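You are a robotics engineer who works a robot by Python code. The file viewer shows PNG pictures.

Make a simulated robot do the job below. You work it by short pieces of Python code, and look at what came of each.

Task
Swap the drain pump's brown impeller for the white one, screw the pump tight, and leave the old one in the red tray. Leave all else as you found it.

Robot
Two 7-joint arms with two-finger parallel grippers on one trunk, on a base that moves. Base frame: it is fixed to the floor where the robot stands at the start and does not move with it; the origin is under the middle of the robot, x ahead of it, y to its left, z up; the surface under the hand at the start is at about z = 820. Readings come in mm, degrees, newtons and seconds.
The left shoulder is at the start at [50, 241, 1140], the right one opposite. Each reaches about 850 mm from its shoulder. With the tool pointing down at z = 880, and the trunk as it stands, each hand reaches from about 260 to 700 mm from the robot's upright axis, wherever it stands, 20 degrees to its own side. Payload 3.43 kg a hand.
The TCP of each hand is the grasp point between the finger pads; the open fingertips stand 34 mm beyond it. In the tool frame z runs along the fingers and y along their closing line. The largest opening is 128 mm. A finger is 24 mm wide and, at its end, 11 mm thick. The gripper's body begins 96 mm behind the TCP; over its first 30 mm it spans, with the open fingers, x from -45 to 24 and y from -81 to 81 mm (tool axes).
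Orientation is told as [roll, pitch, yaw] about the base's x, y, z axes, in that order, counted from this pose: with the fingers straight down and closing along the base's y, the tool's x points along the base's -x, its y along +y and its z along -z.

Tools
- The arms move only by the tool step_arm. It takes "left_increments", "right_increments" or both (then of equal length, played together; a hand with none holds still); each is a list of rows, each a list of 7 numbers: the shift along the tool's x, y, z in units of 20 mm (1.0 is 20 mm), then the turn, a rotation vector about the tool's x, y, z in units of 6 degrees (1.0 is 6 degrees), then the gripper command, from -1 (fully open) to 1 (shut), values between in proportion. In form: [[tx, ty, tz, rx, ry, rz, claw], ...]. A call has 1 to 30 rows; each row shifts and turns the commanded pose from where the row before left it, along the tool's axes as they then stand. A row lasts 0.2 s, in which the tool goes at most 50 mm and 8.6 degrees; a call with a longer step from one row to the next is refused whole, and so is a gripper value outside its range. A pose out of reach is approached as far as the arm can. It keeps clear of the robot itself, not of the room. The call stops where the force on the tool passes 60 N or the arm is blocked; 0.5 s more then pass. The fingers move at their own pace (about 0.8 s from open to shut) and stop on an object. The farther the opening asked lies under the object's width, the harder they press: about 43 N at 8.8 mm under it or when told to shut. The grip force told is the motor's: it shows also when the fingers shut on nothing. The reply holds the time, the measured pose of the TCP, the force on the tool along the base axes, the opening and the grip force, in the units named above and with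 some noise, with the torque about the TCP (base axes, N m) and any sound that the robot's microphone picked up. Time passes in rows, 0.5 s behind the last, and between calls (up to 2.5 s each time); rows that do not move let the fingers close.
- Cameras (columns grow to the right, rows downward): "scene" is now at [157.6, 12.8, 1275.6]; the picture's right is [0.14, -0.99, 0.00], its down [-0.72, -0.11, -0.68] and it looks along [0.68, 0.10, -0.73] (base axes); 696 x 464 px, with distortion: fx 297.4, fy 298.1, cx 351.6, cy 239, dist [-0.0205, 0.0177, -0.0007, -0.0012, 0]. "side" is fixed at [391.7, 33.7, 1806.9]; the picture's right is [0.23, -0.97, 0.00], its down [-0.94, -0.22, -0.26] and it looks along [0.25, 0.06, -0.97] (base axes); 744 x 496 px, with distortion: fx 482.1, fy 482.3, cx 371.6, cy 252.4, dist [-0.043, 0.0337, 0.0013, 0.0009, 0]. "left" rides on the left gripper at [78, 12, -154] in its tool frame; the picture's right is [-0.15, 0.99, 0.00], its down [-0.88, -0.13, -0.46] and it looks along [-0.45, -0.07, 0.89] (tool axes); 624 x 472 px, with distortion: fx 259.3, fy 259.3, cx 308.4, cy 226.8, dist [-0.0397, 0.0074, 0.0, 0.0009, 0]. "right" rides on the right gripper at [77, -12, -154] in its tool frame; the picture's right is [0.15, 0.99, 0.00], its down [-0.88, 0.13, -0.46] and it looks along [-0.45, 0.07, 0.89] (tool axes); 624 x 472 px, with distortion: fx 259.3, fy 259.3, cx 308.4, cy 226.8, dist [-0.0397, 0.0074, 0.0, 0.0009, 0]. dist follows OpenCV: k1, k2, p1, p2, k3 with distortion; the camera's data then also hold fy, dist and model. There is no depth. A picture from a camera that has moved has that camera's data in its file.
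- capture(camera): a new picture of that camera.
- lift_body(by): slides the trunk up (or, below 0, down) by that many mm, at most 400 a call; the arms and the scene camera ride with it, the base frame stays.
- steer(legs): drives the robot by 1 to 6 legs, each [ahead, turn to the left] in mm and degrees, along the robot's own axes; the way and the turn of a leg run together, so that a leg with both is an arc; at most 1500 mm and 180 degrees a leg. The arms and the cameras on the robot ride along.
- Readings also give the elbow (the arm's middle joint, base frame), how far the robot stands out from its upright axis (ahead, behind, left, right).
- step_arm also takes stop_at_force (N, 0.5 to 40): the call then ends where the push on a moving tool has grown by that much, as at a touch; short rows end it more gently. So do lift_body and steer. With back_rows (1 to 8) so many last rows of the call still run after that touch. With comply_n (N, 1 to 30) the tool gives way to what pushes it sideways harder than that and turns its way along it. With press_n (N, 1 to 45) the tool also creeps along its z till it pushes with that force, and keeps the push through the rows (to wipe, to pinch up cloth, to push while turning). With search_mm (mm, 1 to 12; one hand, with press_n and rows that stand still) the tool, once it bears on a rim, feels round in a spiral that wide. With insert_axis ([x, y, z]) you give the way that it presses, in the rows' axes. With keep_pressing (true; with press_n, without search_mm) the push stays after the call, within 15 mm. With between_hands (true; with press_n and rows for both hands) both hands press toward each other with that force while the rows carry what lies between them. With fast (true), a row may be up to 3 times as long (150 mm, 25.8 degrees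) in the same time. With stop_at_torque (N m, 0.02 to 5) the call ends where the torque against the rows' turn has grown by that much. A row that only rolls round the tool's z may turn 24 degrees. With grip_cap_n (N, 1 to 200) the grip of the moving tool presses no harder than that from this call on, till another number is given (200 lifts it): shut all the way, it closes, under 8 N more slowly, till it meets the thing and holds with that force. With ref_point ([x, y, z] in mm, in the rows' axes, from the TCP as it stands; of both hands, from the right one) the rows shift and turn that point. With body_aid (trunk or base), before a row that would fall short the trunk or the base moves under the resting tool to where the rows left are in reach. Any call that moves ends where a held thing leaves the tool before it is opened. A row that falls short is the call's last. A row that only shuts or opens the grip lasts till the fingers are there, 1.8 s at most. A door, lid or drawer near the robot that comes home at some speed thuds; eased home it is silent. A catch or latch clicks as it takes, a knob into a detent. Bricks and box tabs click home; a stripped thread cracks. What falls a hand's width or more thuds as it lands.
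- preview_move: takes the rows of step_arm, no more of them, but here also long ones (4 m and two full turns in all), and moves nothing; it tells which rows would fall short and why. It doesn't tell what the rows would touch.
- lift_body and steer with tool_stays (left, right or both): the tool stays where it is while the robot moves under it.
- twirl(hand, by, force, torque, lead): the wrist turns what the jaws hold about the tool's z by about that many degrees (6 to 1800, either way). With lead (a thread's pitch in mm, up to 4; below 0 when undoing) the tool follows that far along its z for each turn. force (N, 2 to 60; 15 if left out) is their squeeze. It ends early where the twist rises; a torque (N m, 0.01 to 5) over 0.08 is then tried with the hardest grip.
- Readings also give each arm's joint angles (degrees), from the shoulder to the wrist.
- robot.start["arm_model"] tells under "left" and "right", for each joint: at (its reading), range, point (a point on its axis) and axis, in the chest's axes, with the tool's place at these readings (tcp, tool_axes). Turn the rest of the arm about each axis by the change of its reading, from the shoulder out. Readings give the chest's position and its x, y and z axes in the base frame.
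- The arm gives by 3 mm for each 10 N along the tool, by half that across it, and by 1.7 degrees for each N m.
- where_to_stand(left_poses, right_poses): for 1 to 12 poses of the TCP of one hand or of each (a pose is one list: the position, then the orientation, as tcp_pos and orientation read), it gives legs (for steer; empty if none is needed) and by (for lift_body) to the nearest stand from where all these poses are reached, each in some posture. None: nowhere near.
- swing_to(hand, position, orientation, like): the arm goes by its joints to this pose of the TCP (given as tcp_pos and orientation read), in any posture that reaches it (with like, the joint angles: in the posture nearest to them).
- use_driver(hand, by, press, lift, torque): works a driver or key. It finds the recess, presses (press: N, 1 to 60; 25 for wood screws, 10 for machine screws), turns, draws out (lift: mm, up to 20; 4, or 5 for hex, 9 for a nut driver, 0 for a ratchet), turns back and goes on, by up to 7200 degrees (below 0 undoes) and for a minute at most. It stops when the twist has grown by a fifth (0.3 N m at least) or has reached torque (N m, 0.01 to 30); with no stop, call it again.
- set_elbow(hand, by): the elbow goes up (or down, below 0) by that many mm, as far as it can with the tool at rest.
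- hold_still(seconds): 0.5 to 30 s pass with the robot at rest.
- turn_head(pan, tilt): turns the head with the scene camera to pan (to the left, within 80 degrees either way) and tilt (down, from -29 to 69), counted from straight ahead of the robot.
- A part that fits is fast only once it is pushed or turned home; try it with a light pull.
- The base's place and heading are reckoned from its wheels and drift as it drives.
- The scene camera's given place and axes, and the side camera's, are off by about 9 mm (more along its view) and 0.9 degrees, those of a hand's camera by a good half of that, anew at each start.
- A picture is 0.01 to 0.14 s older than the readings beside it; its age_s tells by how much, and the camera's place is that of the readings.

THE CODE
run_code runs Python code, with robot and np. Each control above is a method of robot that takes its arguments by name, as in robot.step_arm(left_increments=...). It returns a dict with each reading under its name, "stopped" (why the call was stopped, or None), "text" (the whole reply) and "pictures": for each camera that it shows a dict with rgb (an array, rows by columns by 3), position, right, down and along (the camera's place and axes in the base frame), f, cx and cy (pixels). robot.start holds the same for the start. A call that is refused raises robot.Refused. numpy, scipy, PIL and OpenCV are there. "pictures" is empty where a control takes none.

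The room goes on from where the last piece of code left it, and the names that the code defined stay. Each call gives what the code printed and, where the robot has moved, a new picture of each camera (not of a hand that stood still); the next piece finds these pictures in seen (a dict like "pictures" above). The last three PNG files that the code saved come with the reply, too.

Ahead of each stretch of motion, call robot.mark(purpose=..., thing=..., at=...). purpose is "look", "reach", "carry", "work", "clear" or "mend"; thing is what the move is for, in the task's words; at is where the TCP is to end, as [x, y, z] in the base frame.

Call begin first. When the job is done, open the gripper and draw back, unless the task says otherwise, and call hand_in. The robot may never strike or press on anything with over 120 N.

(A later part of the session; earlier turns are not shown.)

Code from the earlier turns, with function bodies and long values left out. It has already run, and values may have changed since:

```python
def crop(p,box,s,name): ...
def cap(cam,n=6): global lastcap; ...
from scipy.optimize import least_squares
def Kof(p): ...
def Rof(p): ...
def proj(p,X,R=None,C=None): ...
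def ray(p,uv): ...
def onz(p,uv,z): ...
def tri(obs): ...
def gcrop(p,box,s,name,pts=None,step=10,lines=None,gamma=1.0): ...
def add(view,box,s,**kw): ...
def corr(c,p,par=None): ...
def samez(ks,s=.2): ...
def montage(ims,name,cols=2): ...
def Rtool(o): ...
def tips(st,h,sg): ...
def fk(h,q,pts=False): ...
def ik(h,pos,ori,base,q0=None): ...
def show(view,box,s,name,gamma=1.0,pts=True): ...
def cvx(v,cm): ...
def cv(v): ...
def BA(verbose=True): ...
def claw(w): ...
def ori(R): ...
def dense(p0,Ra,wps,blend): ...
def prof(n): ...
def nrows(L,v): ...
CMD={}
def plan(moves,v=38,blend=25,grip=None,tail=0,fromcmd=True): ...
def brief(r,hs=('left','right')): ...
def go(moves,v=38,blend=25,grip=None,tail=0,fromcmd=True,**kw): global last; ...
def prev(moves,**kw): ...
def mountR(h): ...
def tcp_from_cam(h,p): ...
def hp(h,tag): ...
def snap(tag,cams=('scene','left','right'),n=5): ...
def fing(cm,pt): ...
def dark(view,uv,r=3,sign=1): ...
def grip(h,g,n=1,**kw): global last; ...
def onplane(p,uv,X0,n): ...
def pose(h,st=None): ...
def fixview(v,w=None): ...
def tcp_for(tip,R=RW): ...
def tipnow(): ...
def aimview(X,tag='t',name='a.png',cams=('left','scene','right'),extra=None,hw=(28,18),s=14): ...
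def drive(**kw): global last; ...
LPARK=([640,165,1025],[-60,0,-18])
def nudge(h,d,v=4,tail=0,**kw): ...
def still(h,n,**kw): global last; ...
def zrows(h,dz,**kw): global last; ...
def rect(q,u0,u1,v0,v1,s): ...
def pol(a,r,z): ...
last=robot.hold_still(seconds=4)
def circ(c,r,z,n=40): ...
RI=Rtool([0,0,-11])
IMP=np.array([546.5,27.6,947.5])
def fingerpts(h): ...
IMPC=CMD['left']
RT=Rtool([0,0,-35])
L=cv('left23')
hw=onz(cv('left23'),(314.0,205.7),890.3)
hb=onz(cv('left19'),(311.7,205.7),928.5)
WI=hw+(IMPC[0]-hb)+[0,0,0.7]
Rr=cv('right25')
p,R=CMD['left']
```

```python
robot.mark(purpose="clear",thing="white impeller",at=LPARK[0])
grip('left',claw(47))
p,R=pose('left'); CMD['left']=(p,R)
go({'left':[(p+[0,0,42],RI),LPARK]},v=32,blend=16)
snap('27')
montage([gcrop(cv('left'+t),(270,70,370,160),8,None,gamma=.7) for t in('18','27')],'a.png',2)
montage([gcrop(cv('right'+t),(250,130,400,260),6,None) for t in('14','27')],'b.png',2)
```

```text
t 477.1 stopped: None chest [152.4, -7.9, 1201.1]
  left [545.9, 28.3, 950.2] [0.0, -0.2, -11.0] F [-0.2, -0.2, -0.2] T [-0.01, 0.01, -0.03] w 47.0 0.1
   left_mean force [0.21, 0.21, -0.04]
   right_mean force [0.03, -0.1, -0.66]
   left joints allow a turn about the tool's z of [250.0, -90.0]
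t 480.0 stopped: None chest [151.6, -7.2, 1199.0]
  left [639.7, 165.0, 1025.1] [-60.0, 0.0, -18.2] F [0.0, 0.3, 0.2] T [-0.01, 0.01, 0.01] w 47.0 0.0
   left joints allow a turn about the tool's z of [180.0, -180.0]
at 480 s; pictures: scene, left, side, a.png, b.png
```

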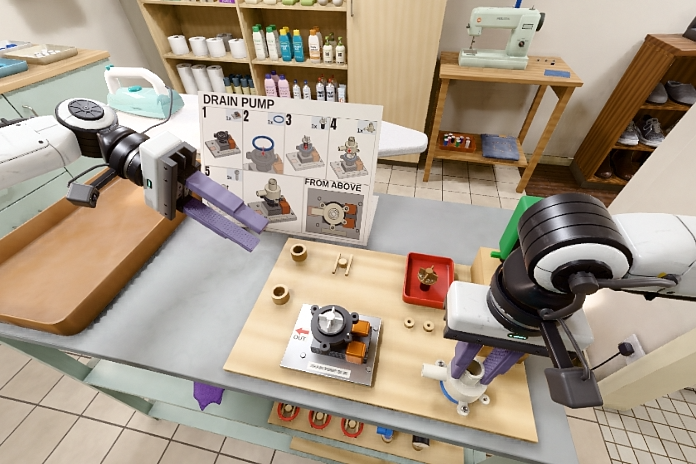

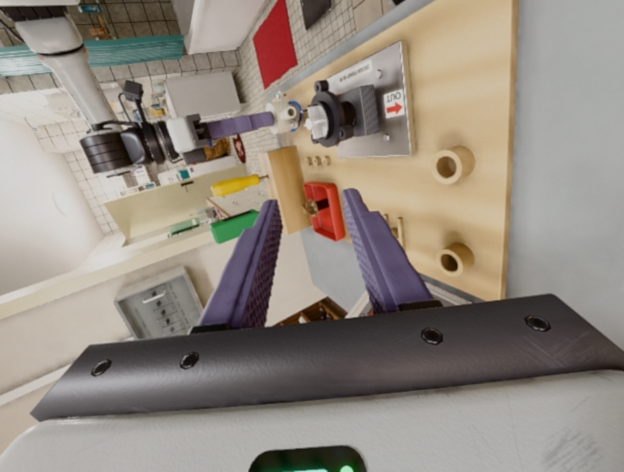

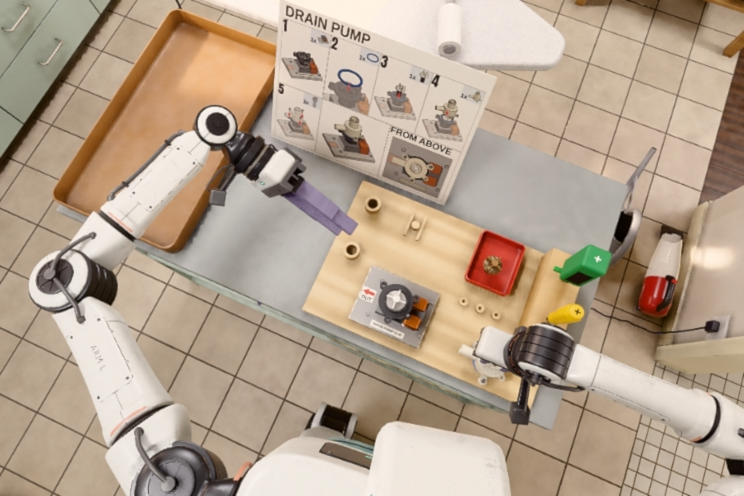

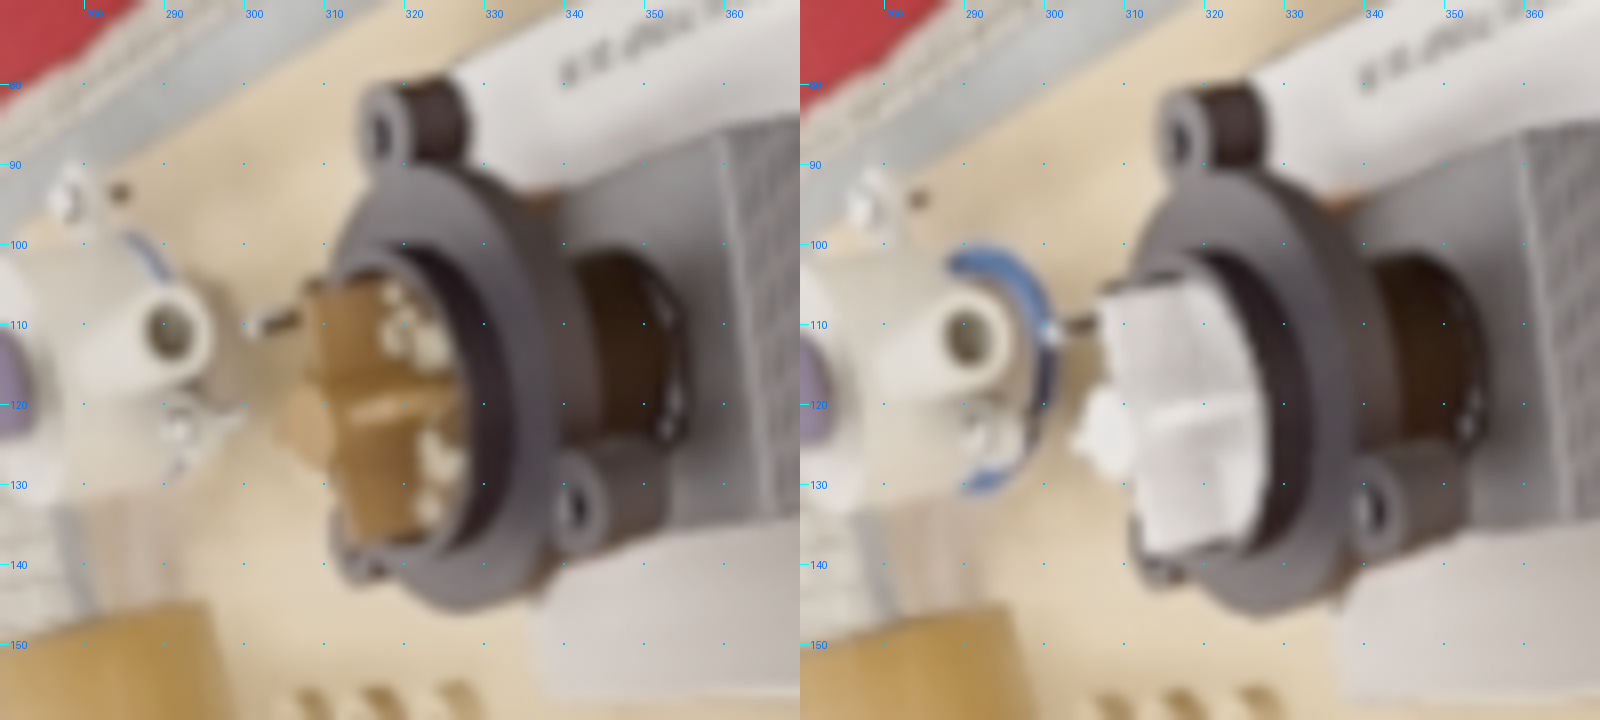

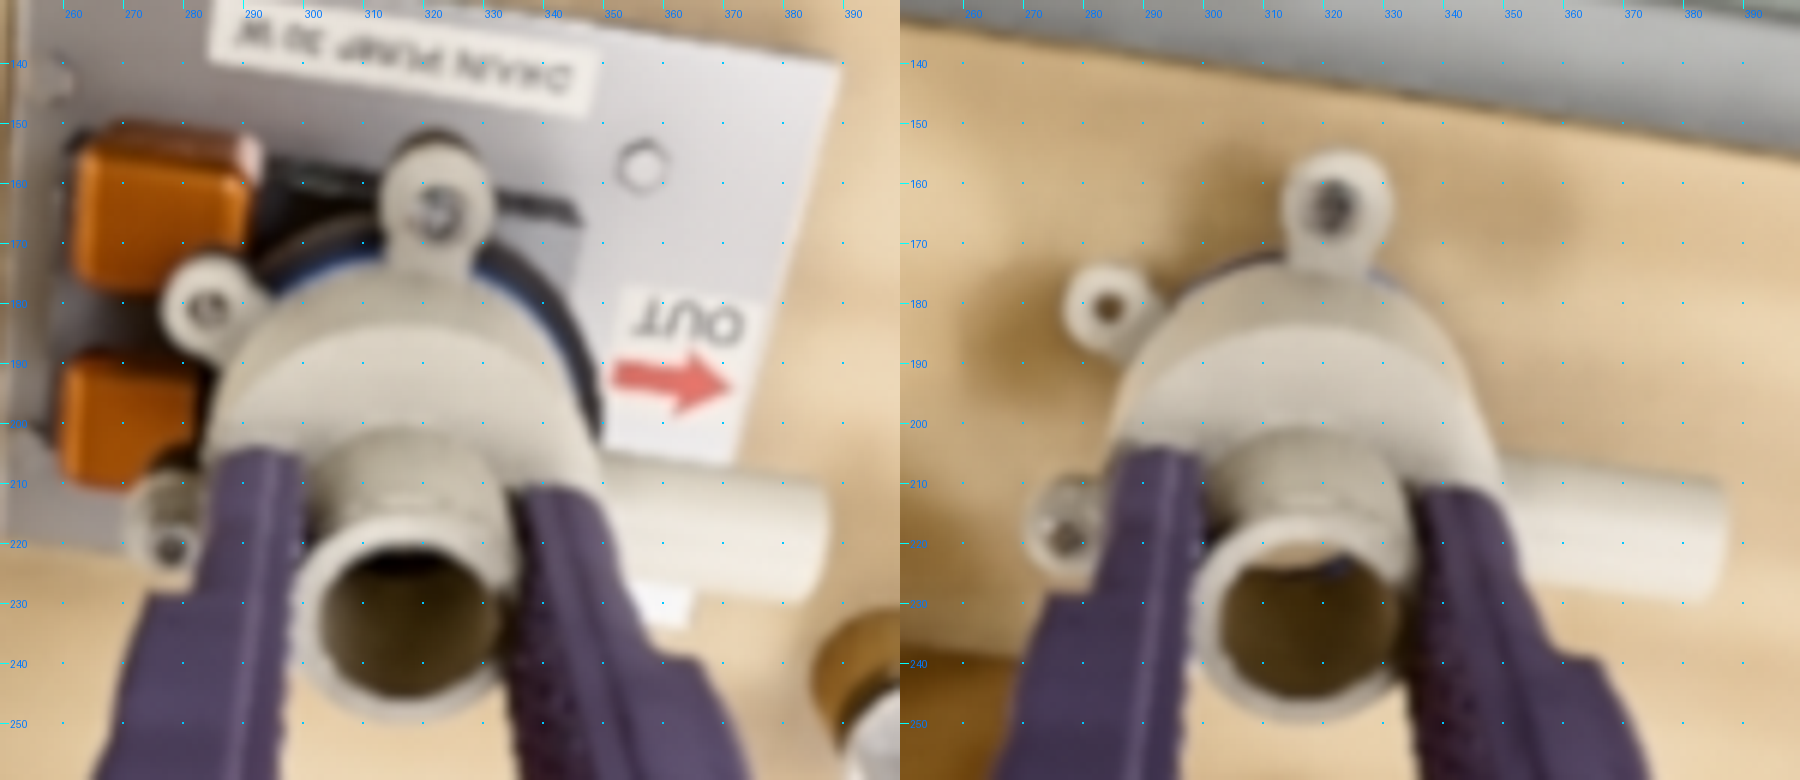

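```python
print(onz(cv('side0'),(660,370),0))
base=np.array([152,-7,1200,-5.86])
print(ik('left',[478,-174,866],[0,0,-11],base,last['left_joint angles']),ik('left',[478,-174,866],[0,0,-45],base,last['left_joint angles']))
HP2=np.array([455,-355,975.])
p,R=CMD['right']
mv={'right':[(p+[-8,-8,30],R),(HP2,R)]}
rows,_=plan(mv,v=24); pv=robot.preview_move(**rows)['text']; print(pv)
robot.mark(purpose="mend",thing="pump housing aside from the fallen seal",at=[float(x) for x in HP2])
if 'every row is in reach' in pv: go(mv,v=24,blend=12)
snap('28',('scene','left','right','side'),n=6)
ims=[]
for c in ('scene','side','right','left'):
    q=cv(c+'28'); u,v=np.round(proj(q,[478,-174,835])[0]).astype(int); ims.append(gcrop(q,(u-35,v-35,u+35,v+35),10,None,lines=[proj(q,circ([478,-174],28,835))]))
montage(ims,'a.png')
```

```text
[ 670.71 -987.57    0.  ]
(array([  86.27,  -11.84, -104.49,   82.77,   88.03,  -75.95,   90.17]), np.float64(0.005235064188130412)) (array([  86.58,  -11.92, -104.8 ,   82.76,   88.39,  -75.62,   56.18]), np.float64(0.003960924034053556))
every row is in reach
t 482.7 stopped: None chest [151.5, -7.2, 1199.0]
  right [457.0, -355.0, 974.5] [0.2, 0.1, -10.1] F [-0.6, 0.5, 0.5] T [0.01, -0.01, 0.02] w 28.1 25.5
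   right joints allow a turn about the tool's z of [290.0, -40.0]
at 483 s; pictures: scene, right, side, a.png
```

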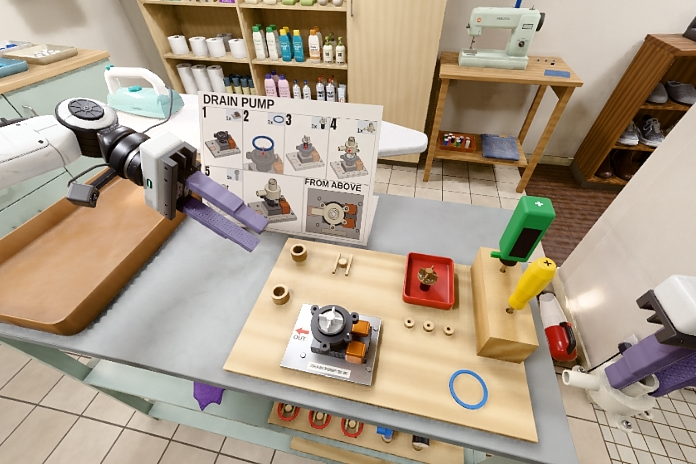

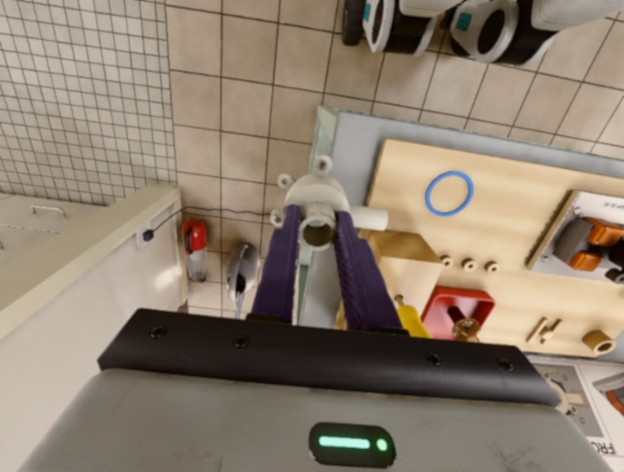

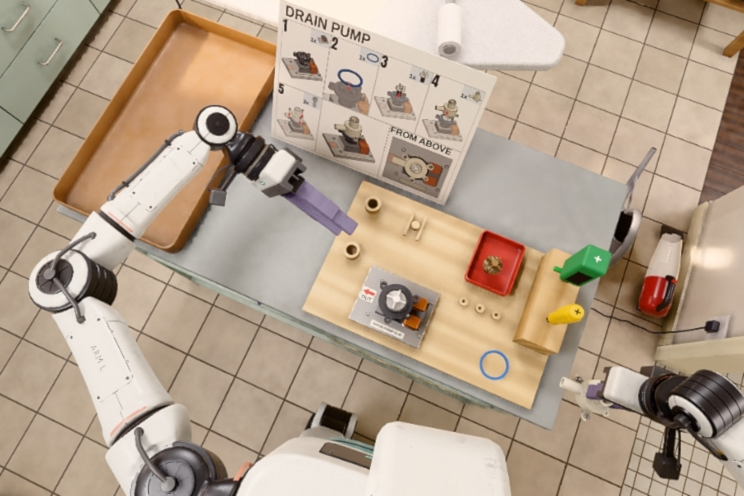

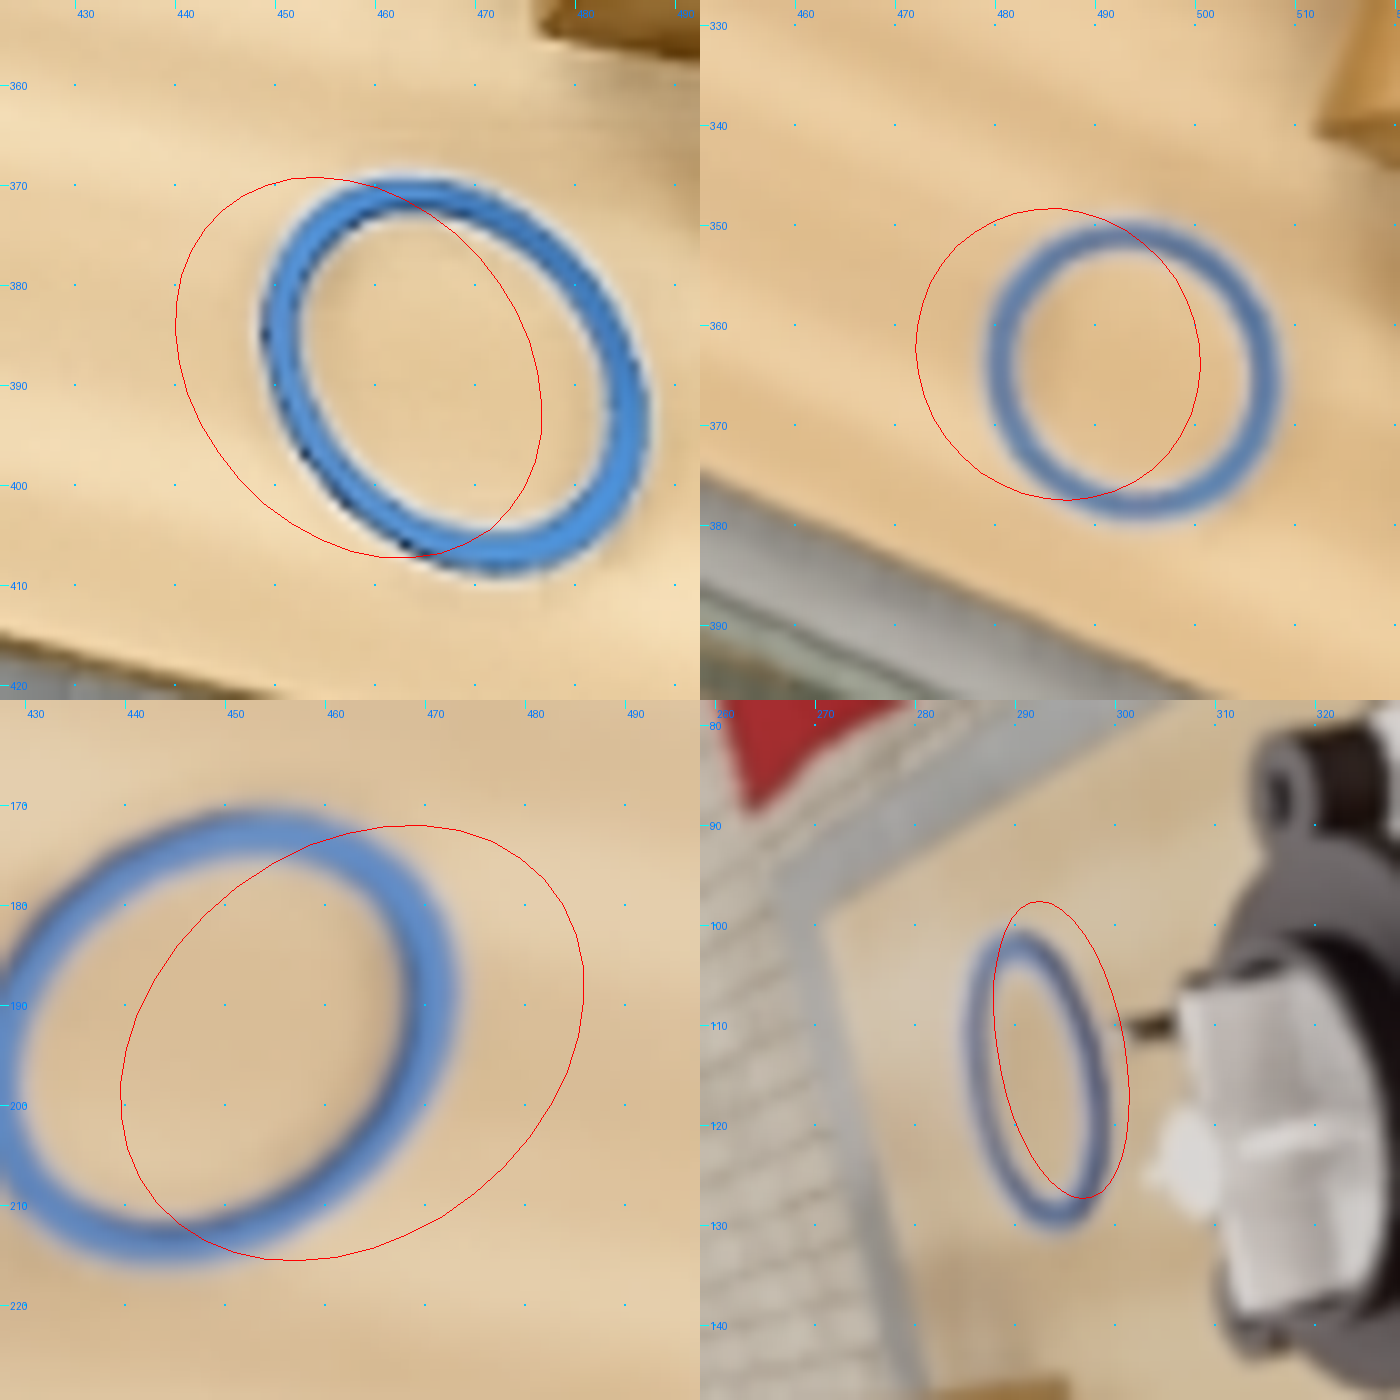

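```python
def ringfit(q,c0,z,rad=45):
    a=q['rgb'].astype(int); m=(a[...,2]-a[...,0]>15)&(a[...,1]>a[...,0]); vv,uu=np.nonzero(m)
    u0,v0=proj(q,[c0[0],c0[1],z])[0]; k=np.hypot(uu-u0,vv-v0)<rad
    X=np.array([onz(q,(u,v),z) for u,v in zip(uu[k],vv[k])])
    s=least_squares(lambda x:np.hypot(X[:,0]-x[0],X[:,1]-x[1])-x[2],[c0[0],c0[1],26]); return s.x,np.percentile(s.fun+s.x[2],[2,98]),len(X)
for c in ('scene','side','right'): print(c,ringfit(cv(c+'28'),[478,-189],834.5))
RG=np.array([478,-189,867.]); RR=Rtool([0,0,-11])
mv={'left':[([540,-40,1010],Rtool([-15,0,-12])),(RG+[0,0,70],RR),(RG+[0,0,14],RR)]}
prev(mv)
print(ik('left',RG,[0,0,-11],base,last['left_joint angles']))
```

```text
scene (array([ 477.49, -189.01,   26.47]), array([23.22, 29.48]), 471)
side (array([ 478.12, -188.95,   26.31]), array([23.6 , 28.88]), 235)
right (array([ 477.13, -190.97,   26.42]), array([23.39, 29.31]), 634)
15 rows: every row is in reach
(array([  87.36,  -14.95, -105.58,   78.9 ,   90.34,  -74.9 ,   89.01]), np.float64(0.005085524925759368))
at 483 s; pictures: scene, side
```

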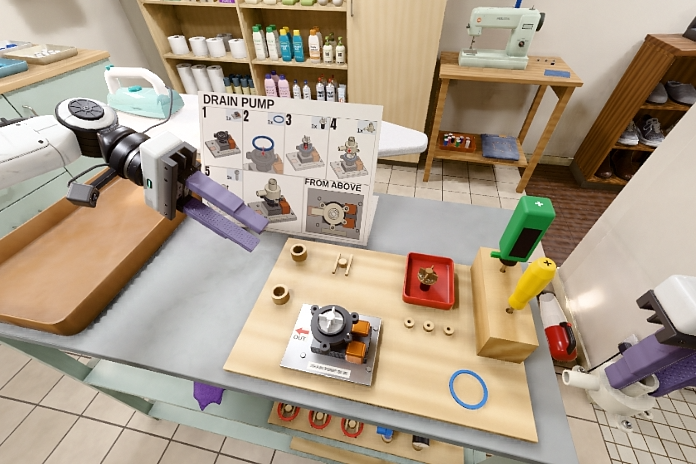

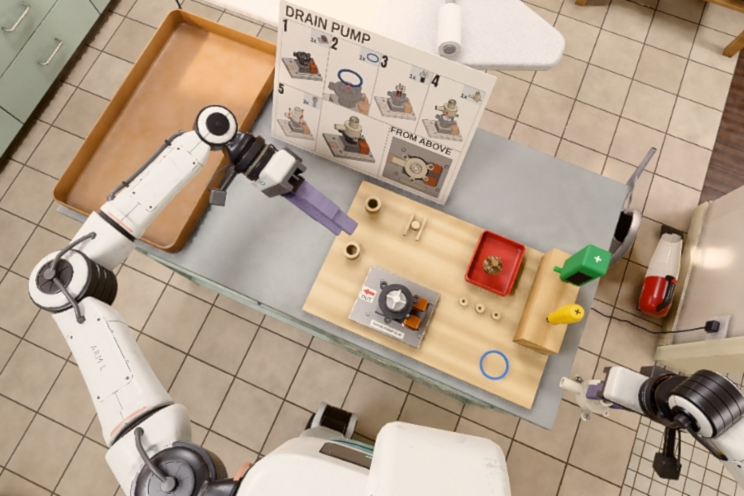

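```python
RG=np.array([477.6,-189.5,867.])
robot.mark(purpose="mend",thing="pick up the fallen seal",at=[float(x) for x in RG])
go({'left':[([540,-40,1010],Rtool([-15,0,-12])),(RG+[0,0,70],RR),(RG+[0,0,10],RR)]},v=34,grip={'left':claw(70)},tail=1)
snap('29')
L=cv('left29'); print(ringfit(L,RG,834.5)); p,R=pose('left'); print(p,ori(R))
Rr=cv('right29')
montage([gcrop(L,(240,140,390,260),6,None,pts=proj(L,fingerpts('left'))),gcrop(Rr,(380,140,530,260),6,None,pts=proj(Rr,fingerpts('left')))],'a.png',2)
```

```text
t 486.5 stopped: None chest [153.2, -7.1, 1200.9]
  left [477.2, -188.9, 875.4] [0.2, 0.0, -11.3] F [0.5, -0.1, -0.5] T [-0.01, -0.04, 0.03] w 69.8 0.0
   left joints allow a turn about the tool's z of [260.0, -80.0]
(array([ 477.13, -188.86,   26.2 ]), array([23.26, 28.93]), 1508)
[ 477.2 -188.9  875.4] [  0.09  -0.07 -11.2 ]
at 486 s; pictures: scene, left, side, a.png
```

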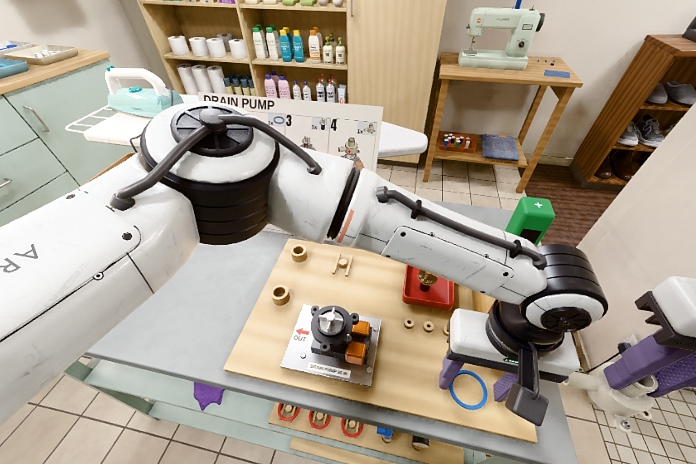

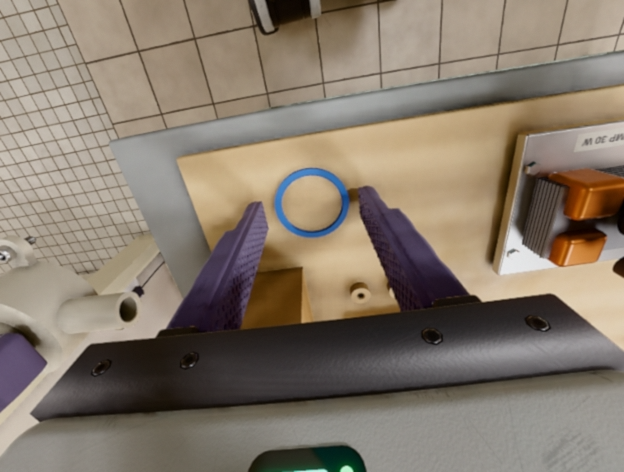

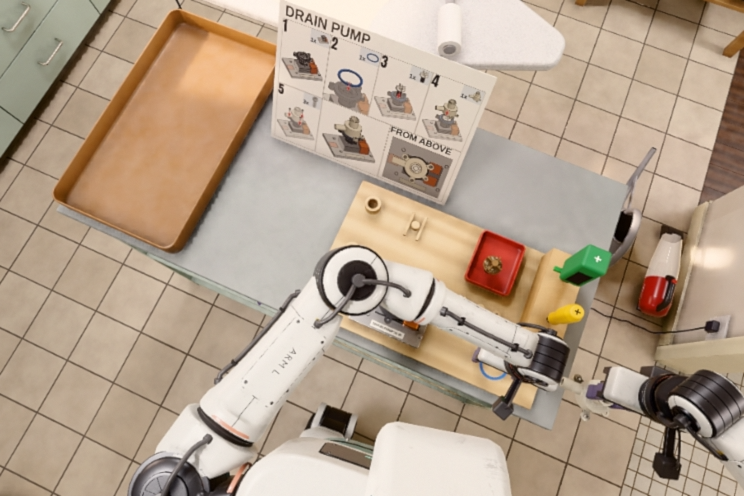

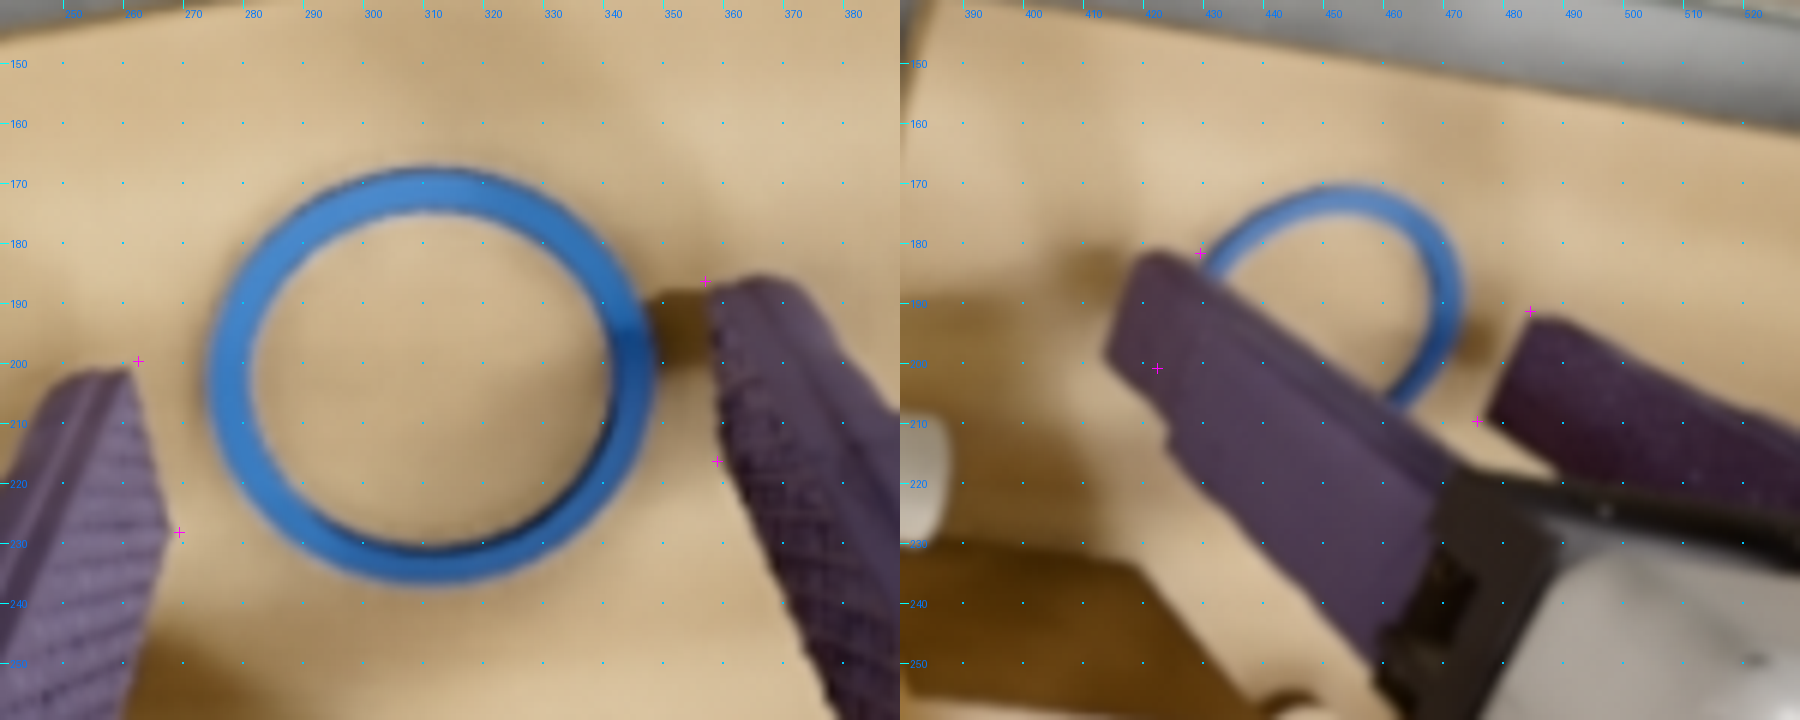

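```python
p,R=CMD['left']
go({'left':[(p-[0,0,13],R)]},v=1.6,stop_at_force=2.0)
grip('left',1.0,grip_cap_n=6)
snap('30',('left','right'))
p0,R0_=pose('left'); print(p0)
if 50<last['left_grip_width']<61:
    zrows('left',[-2,-4,-6,-5,-3])
snap('31',('left','right'))
montage([gcrop(cv('left30'),(240,140,390,260),6,None),gcrop(cv('left31'),(240,140,390,260),6,None),gcrop(cv('right30'),(380,140,530,260),6,None),gcrop(cv('right31'),(380,140,530,260),6,None)],'a.png',2)
```

```text
t 489.1 stopped: stopped in row 11 (left hand): the force on the tool changed by as much as was asked; the commanded pose now lies on the row's line, as far along as the tool got chest [153.2, -7.2, 1200.8]
  left [476.4, -189.6, 866.3] [0.2, 0.0, -11.3] F [-0.3, 0.2, 0.1] T [-0.03, 0.01, -0.01] w 69.8 0.1
   left joints allow a turn about the tool's z of [260.0, -80.0]
   stopped in row 11 (left hand) the force on the tool changed by as much as was asked; the commanded pose now lies on the row's line, as far along as the tool got
t 490.4 stopped: None chest [153.2, -7.2, 1200.8]
  left [476.4, -189.7, 866.4] [0.2, 0.0, -11.3] F [-0.3, -0.8, -0.3] T [-0.01, -0.04, 0.0] w 57.1 8.8
   left_mean force [-0.33, -0.12, -0.15]
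   right_mean force [0.05, 0.15, -0.59]
   left joints allow a turn about the tool's z of [260.0, -80.0]
[ 476.4 -189.7  866.4]
t 491.7 stopped: None chest [153.2, -7.2, 1200.8]
  left [478.1, -189.9, 886.2] [0.2, 0.0, -11.3] F [1.0, -0.2, 0.3] T [0.01, 0.01, 0.03] w 57.1 9.3
   left joints allow a turn about the tool's z of [260.0, -80.0]
at 492 s; pictures: scene, left, side, a.png
```

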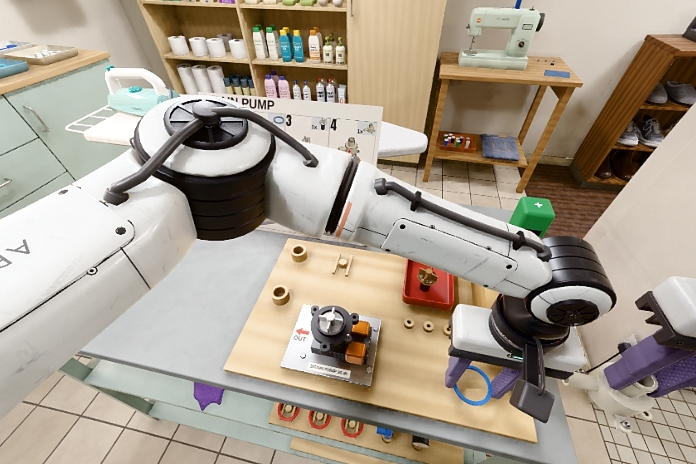

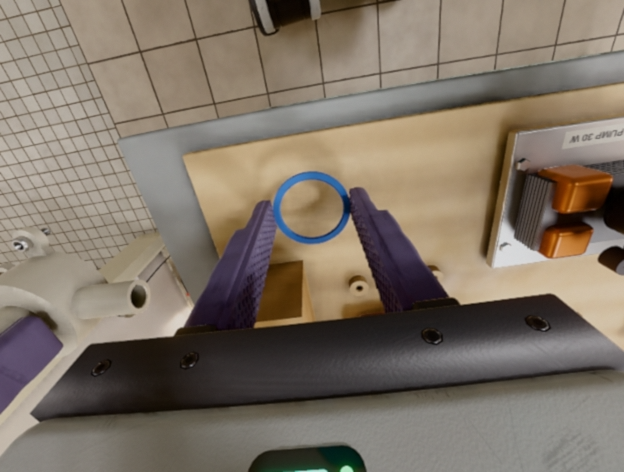

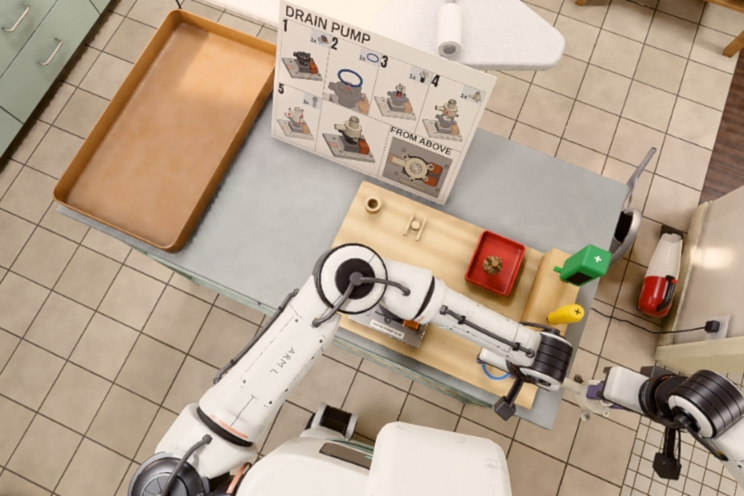

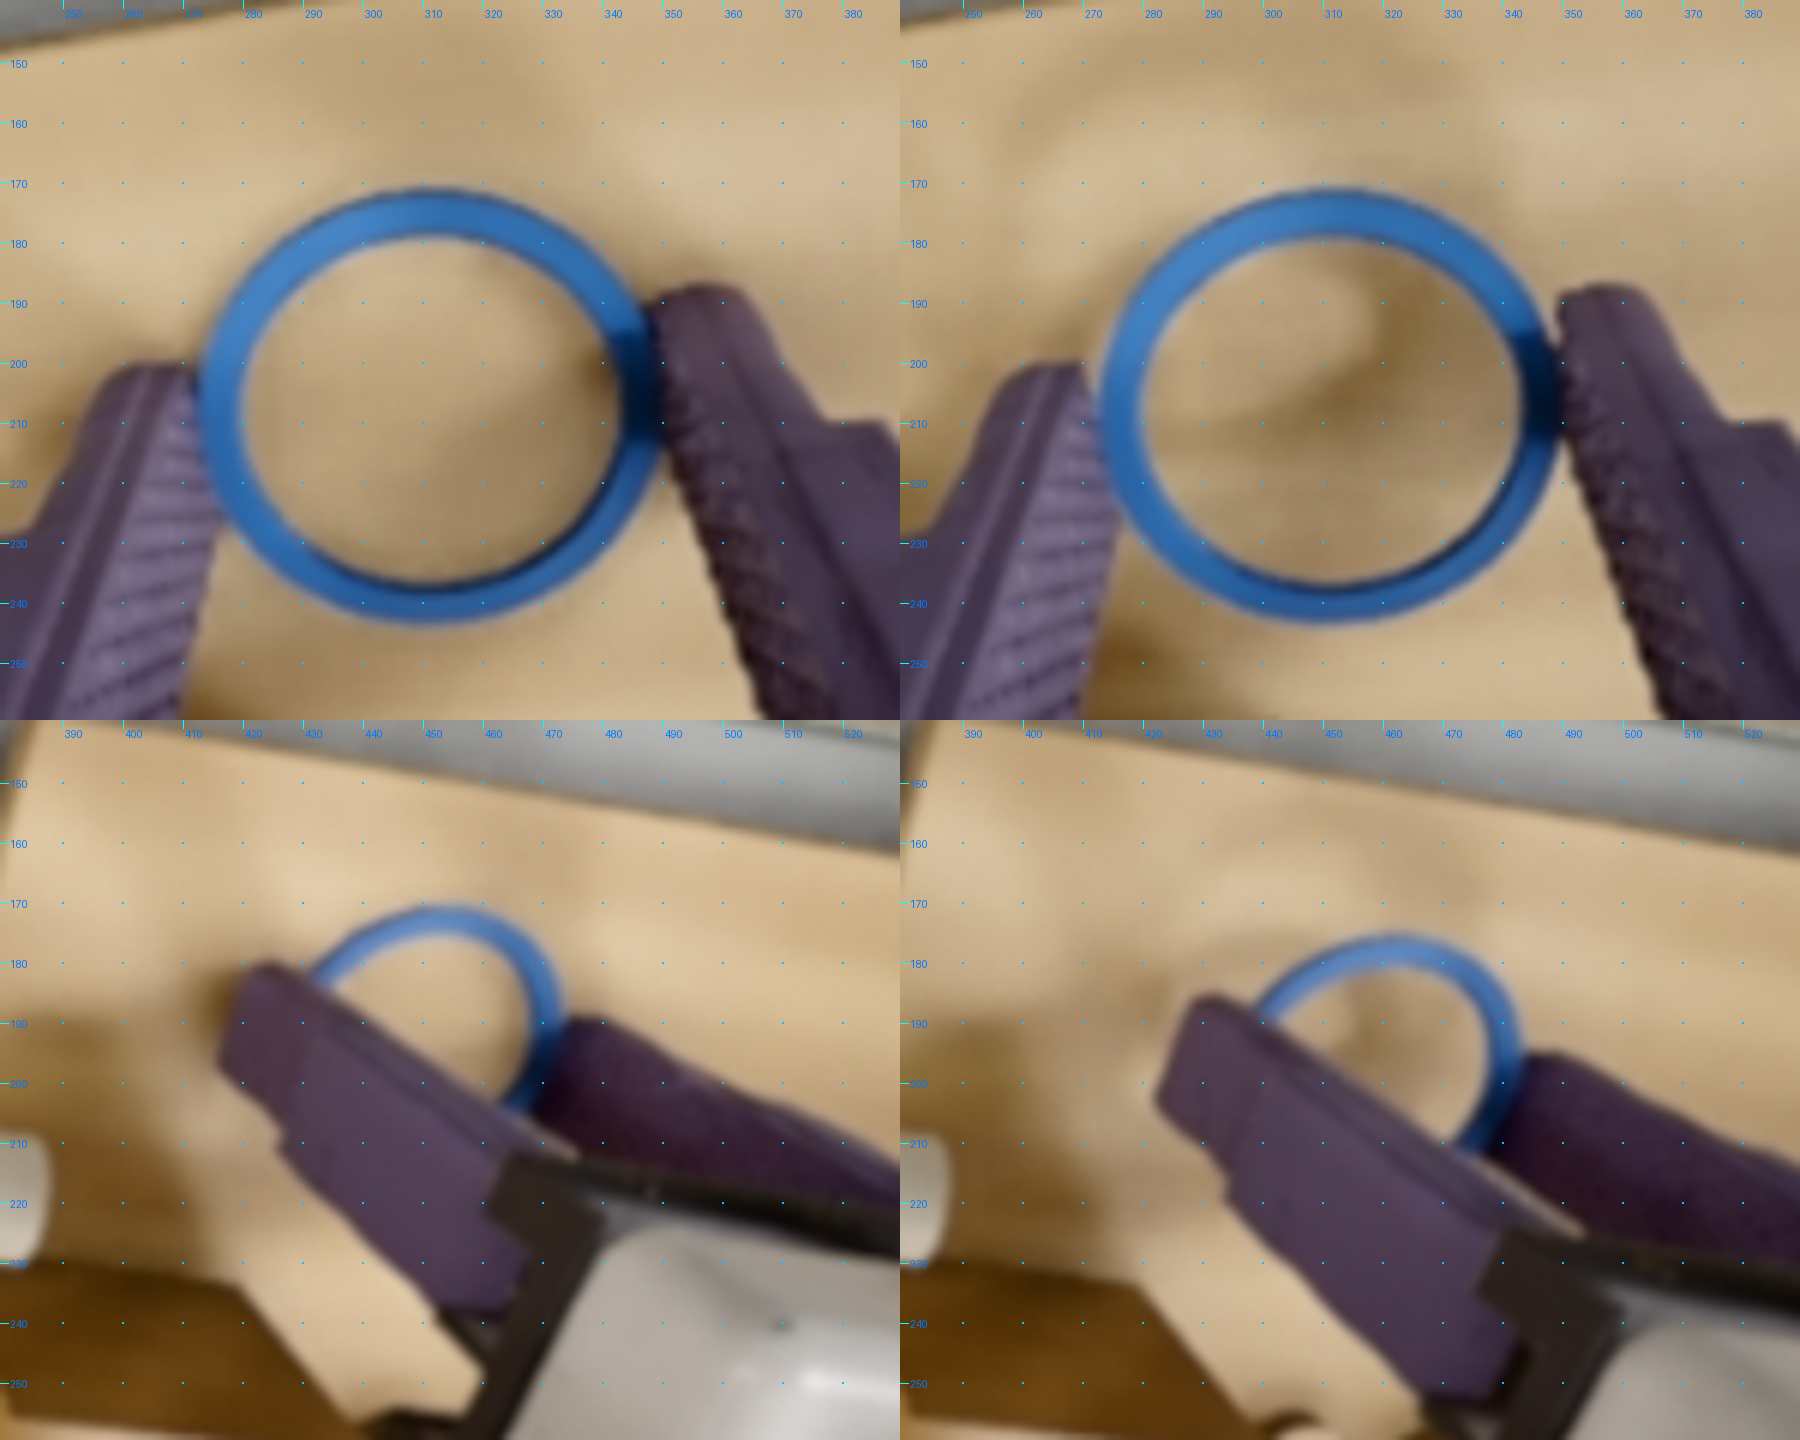

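```python
c30=ringfit(cv('left30'),RG,834.5)[0]; d=np.r_[c30[:2]-p0[:2],0]; print(d)
RS=np.array([546.3,28.1,938.5])-d
p,R=pose('left'); CMD['left']=(np.array([477.6,-189.6,p[2]]),RR)
robot.mark(purpose="carry",thing="seal onto its seat on the pump",at=[float(x) for x in RS])
go({'left':[([500,-115,975],RR),(RS+[0,0,45],RR),(RS+[0,0,13],RR)]},v=22,blend=14,tail=1)
snap('32'); p,R=pose('left'); print(p,ori(R))
L=cv('left32'); print(ringfit(L,p,p[2]-32))
montage([gcrop(L,(240,130,390,260),6,None,gamma=.6,lines=[proj(L,circ([546.3,28.1],21,911.5))]),gcrop(cv('scene32'),(295,290,370,355),12,None,gamma=.6)],'a.png',2)
```

```text
[ 0.33 -0.35  0.  ]
t 495.3 stopped: None chest [152.7, -7.5, 1202.1]
  left [544.7, 28.8, 952.3] [0.2, 0.0, -11.3] F [-0.3, -0.1, -0.4] T [-0.01, 0.01, 0.0] w 57.1 9.0
   left joints allow a turn about the tool's z of [250.0, -120.0]
[544.7  28.8 952.3] [  0.04  -0.12 -11.29]
(array([544.67,  28.55,  26.09]), array([21.87, 29.96]), 2232)
at 495 s; pictures: scene, left, side, a.png
```

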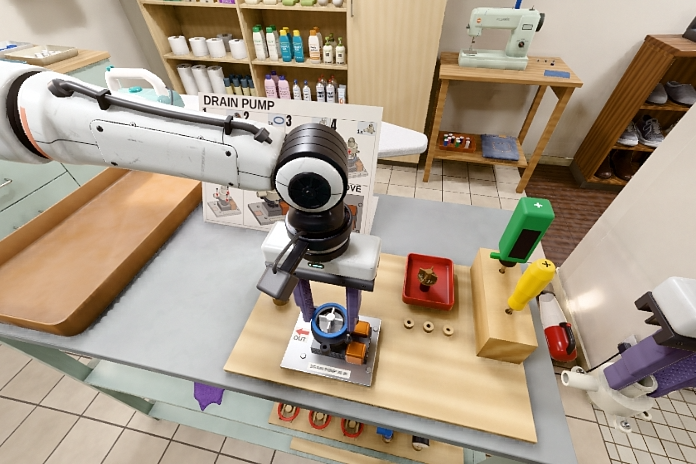

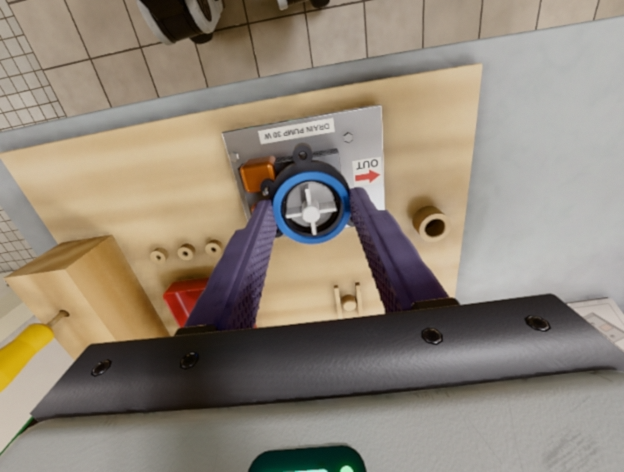

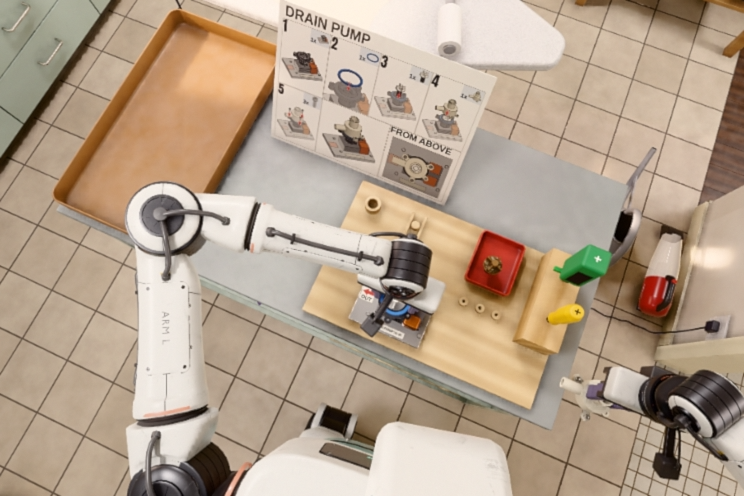

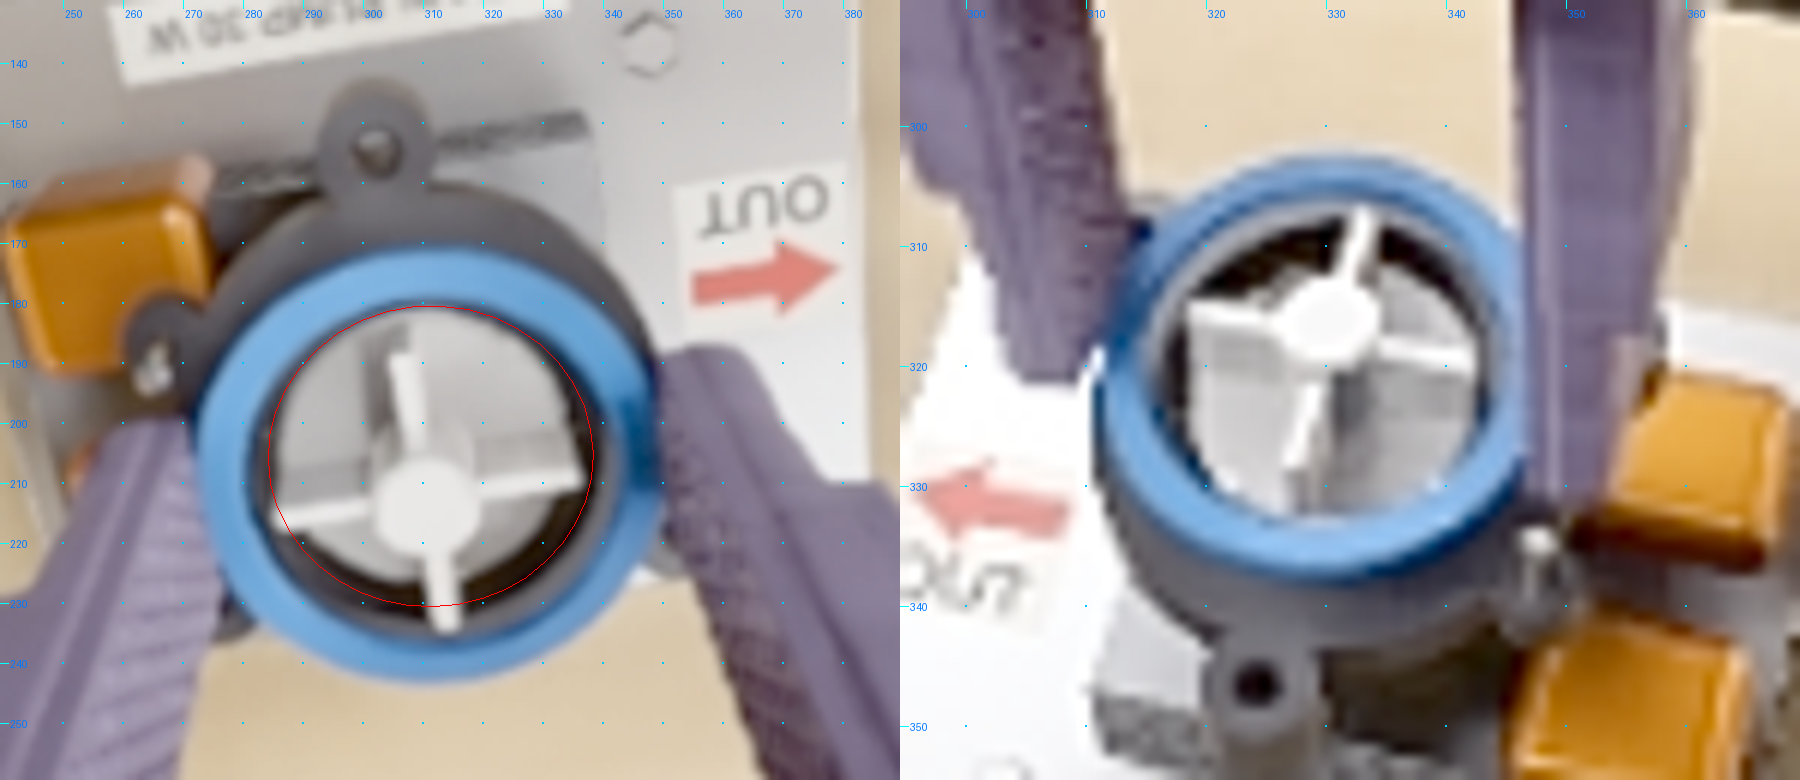

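```python
p,R=CMD['left']
go({'left':[(p+[1.0,-0.5,-3],R),(p+[1.0,-0.5,-16],R)]},v=2,blend=1,stop_at_force=2.5)
snap('33'); p,R=pose('left'); print(p,ori(R))
L=cv('left33'); print(ringfit(L,p,p[2]-32))
montage([gcrop(L,(240,130,390,260),6,None,gamma=.6,lines=[proj(L,circ([546.3,28.1],21,911.5))]),gcrop(cv('scene33'),(295,290,370,355),12,None,gamma=.6)],'a.png',2)
```

```text
t 497.7 stopped: stopped in row 10 (left hand): the force on the tool changed by as much as was asked; the commanded pose now lies on the row's line, as far along as the tool got chest [152.6, -7.5, 1202.0]
  left [546.2, 29.0, 940.6] [0.2, 0.0, -11.3] F [-0.9, 0.2, 0.3] T [-0.02, 0.01, 0.0] w 57.1 8.9
   left joints allow a turn about the tool's z of [250.0, -90.0]
   stopped in row 10 (left hand) the force on the tool changed by as much as was asked; the commanded pose now lies on the row's line, as far along as the tool got
[546.2  29.  940.6] [  0.1   -0.09 -11.2 ]
(array([546.98,  28.46,  26.74]), array([22.77, 30.45]), 2005)
at 498 s; pictures: scene, left, side, a.png
```

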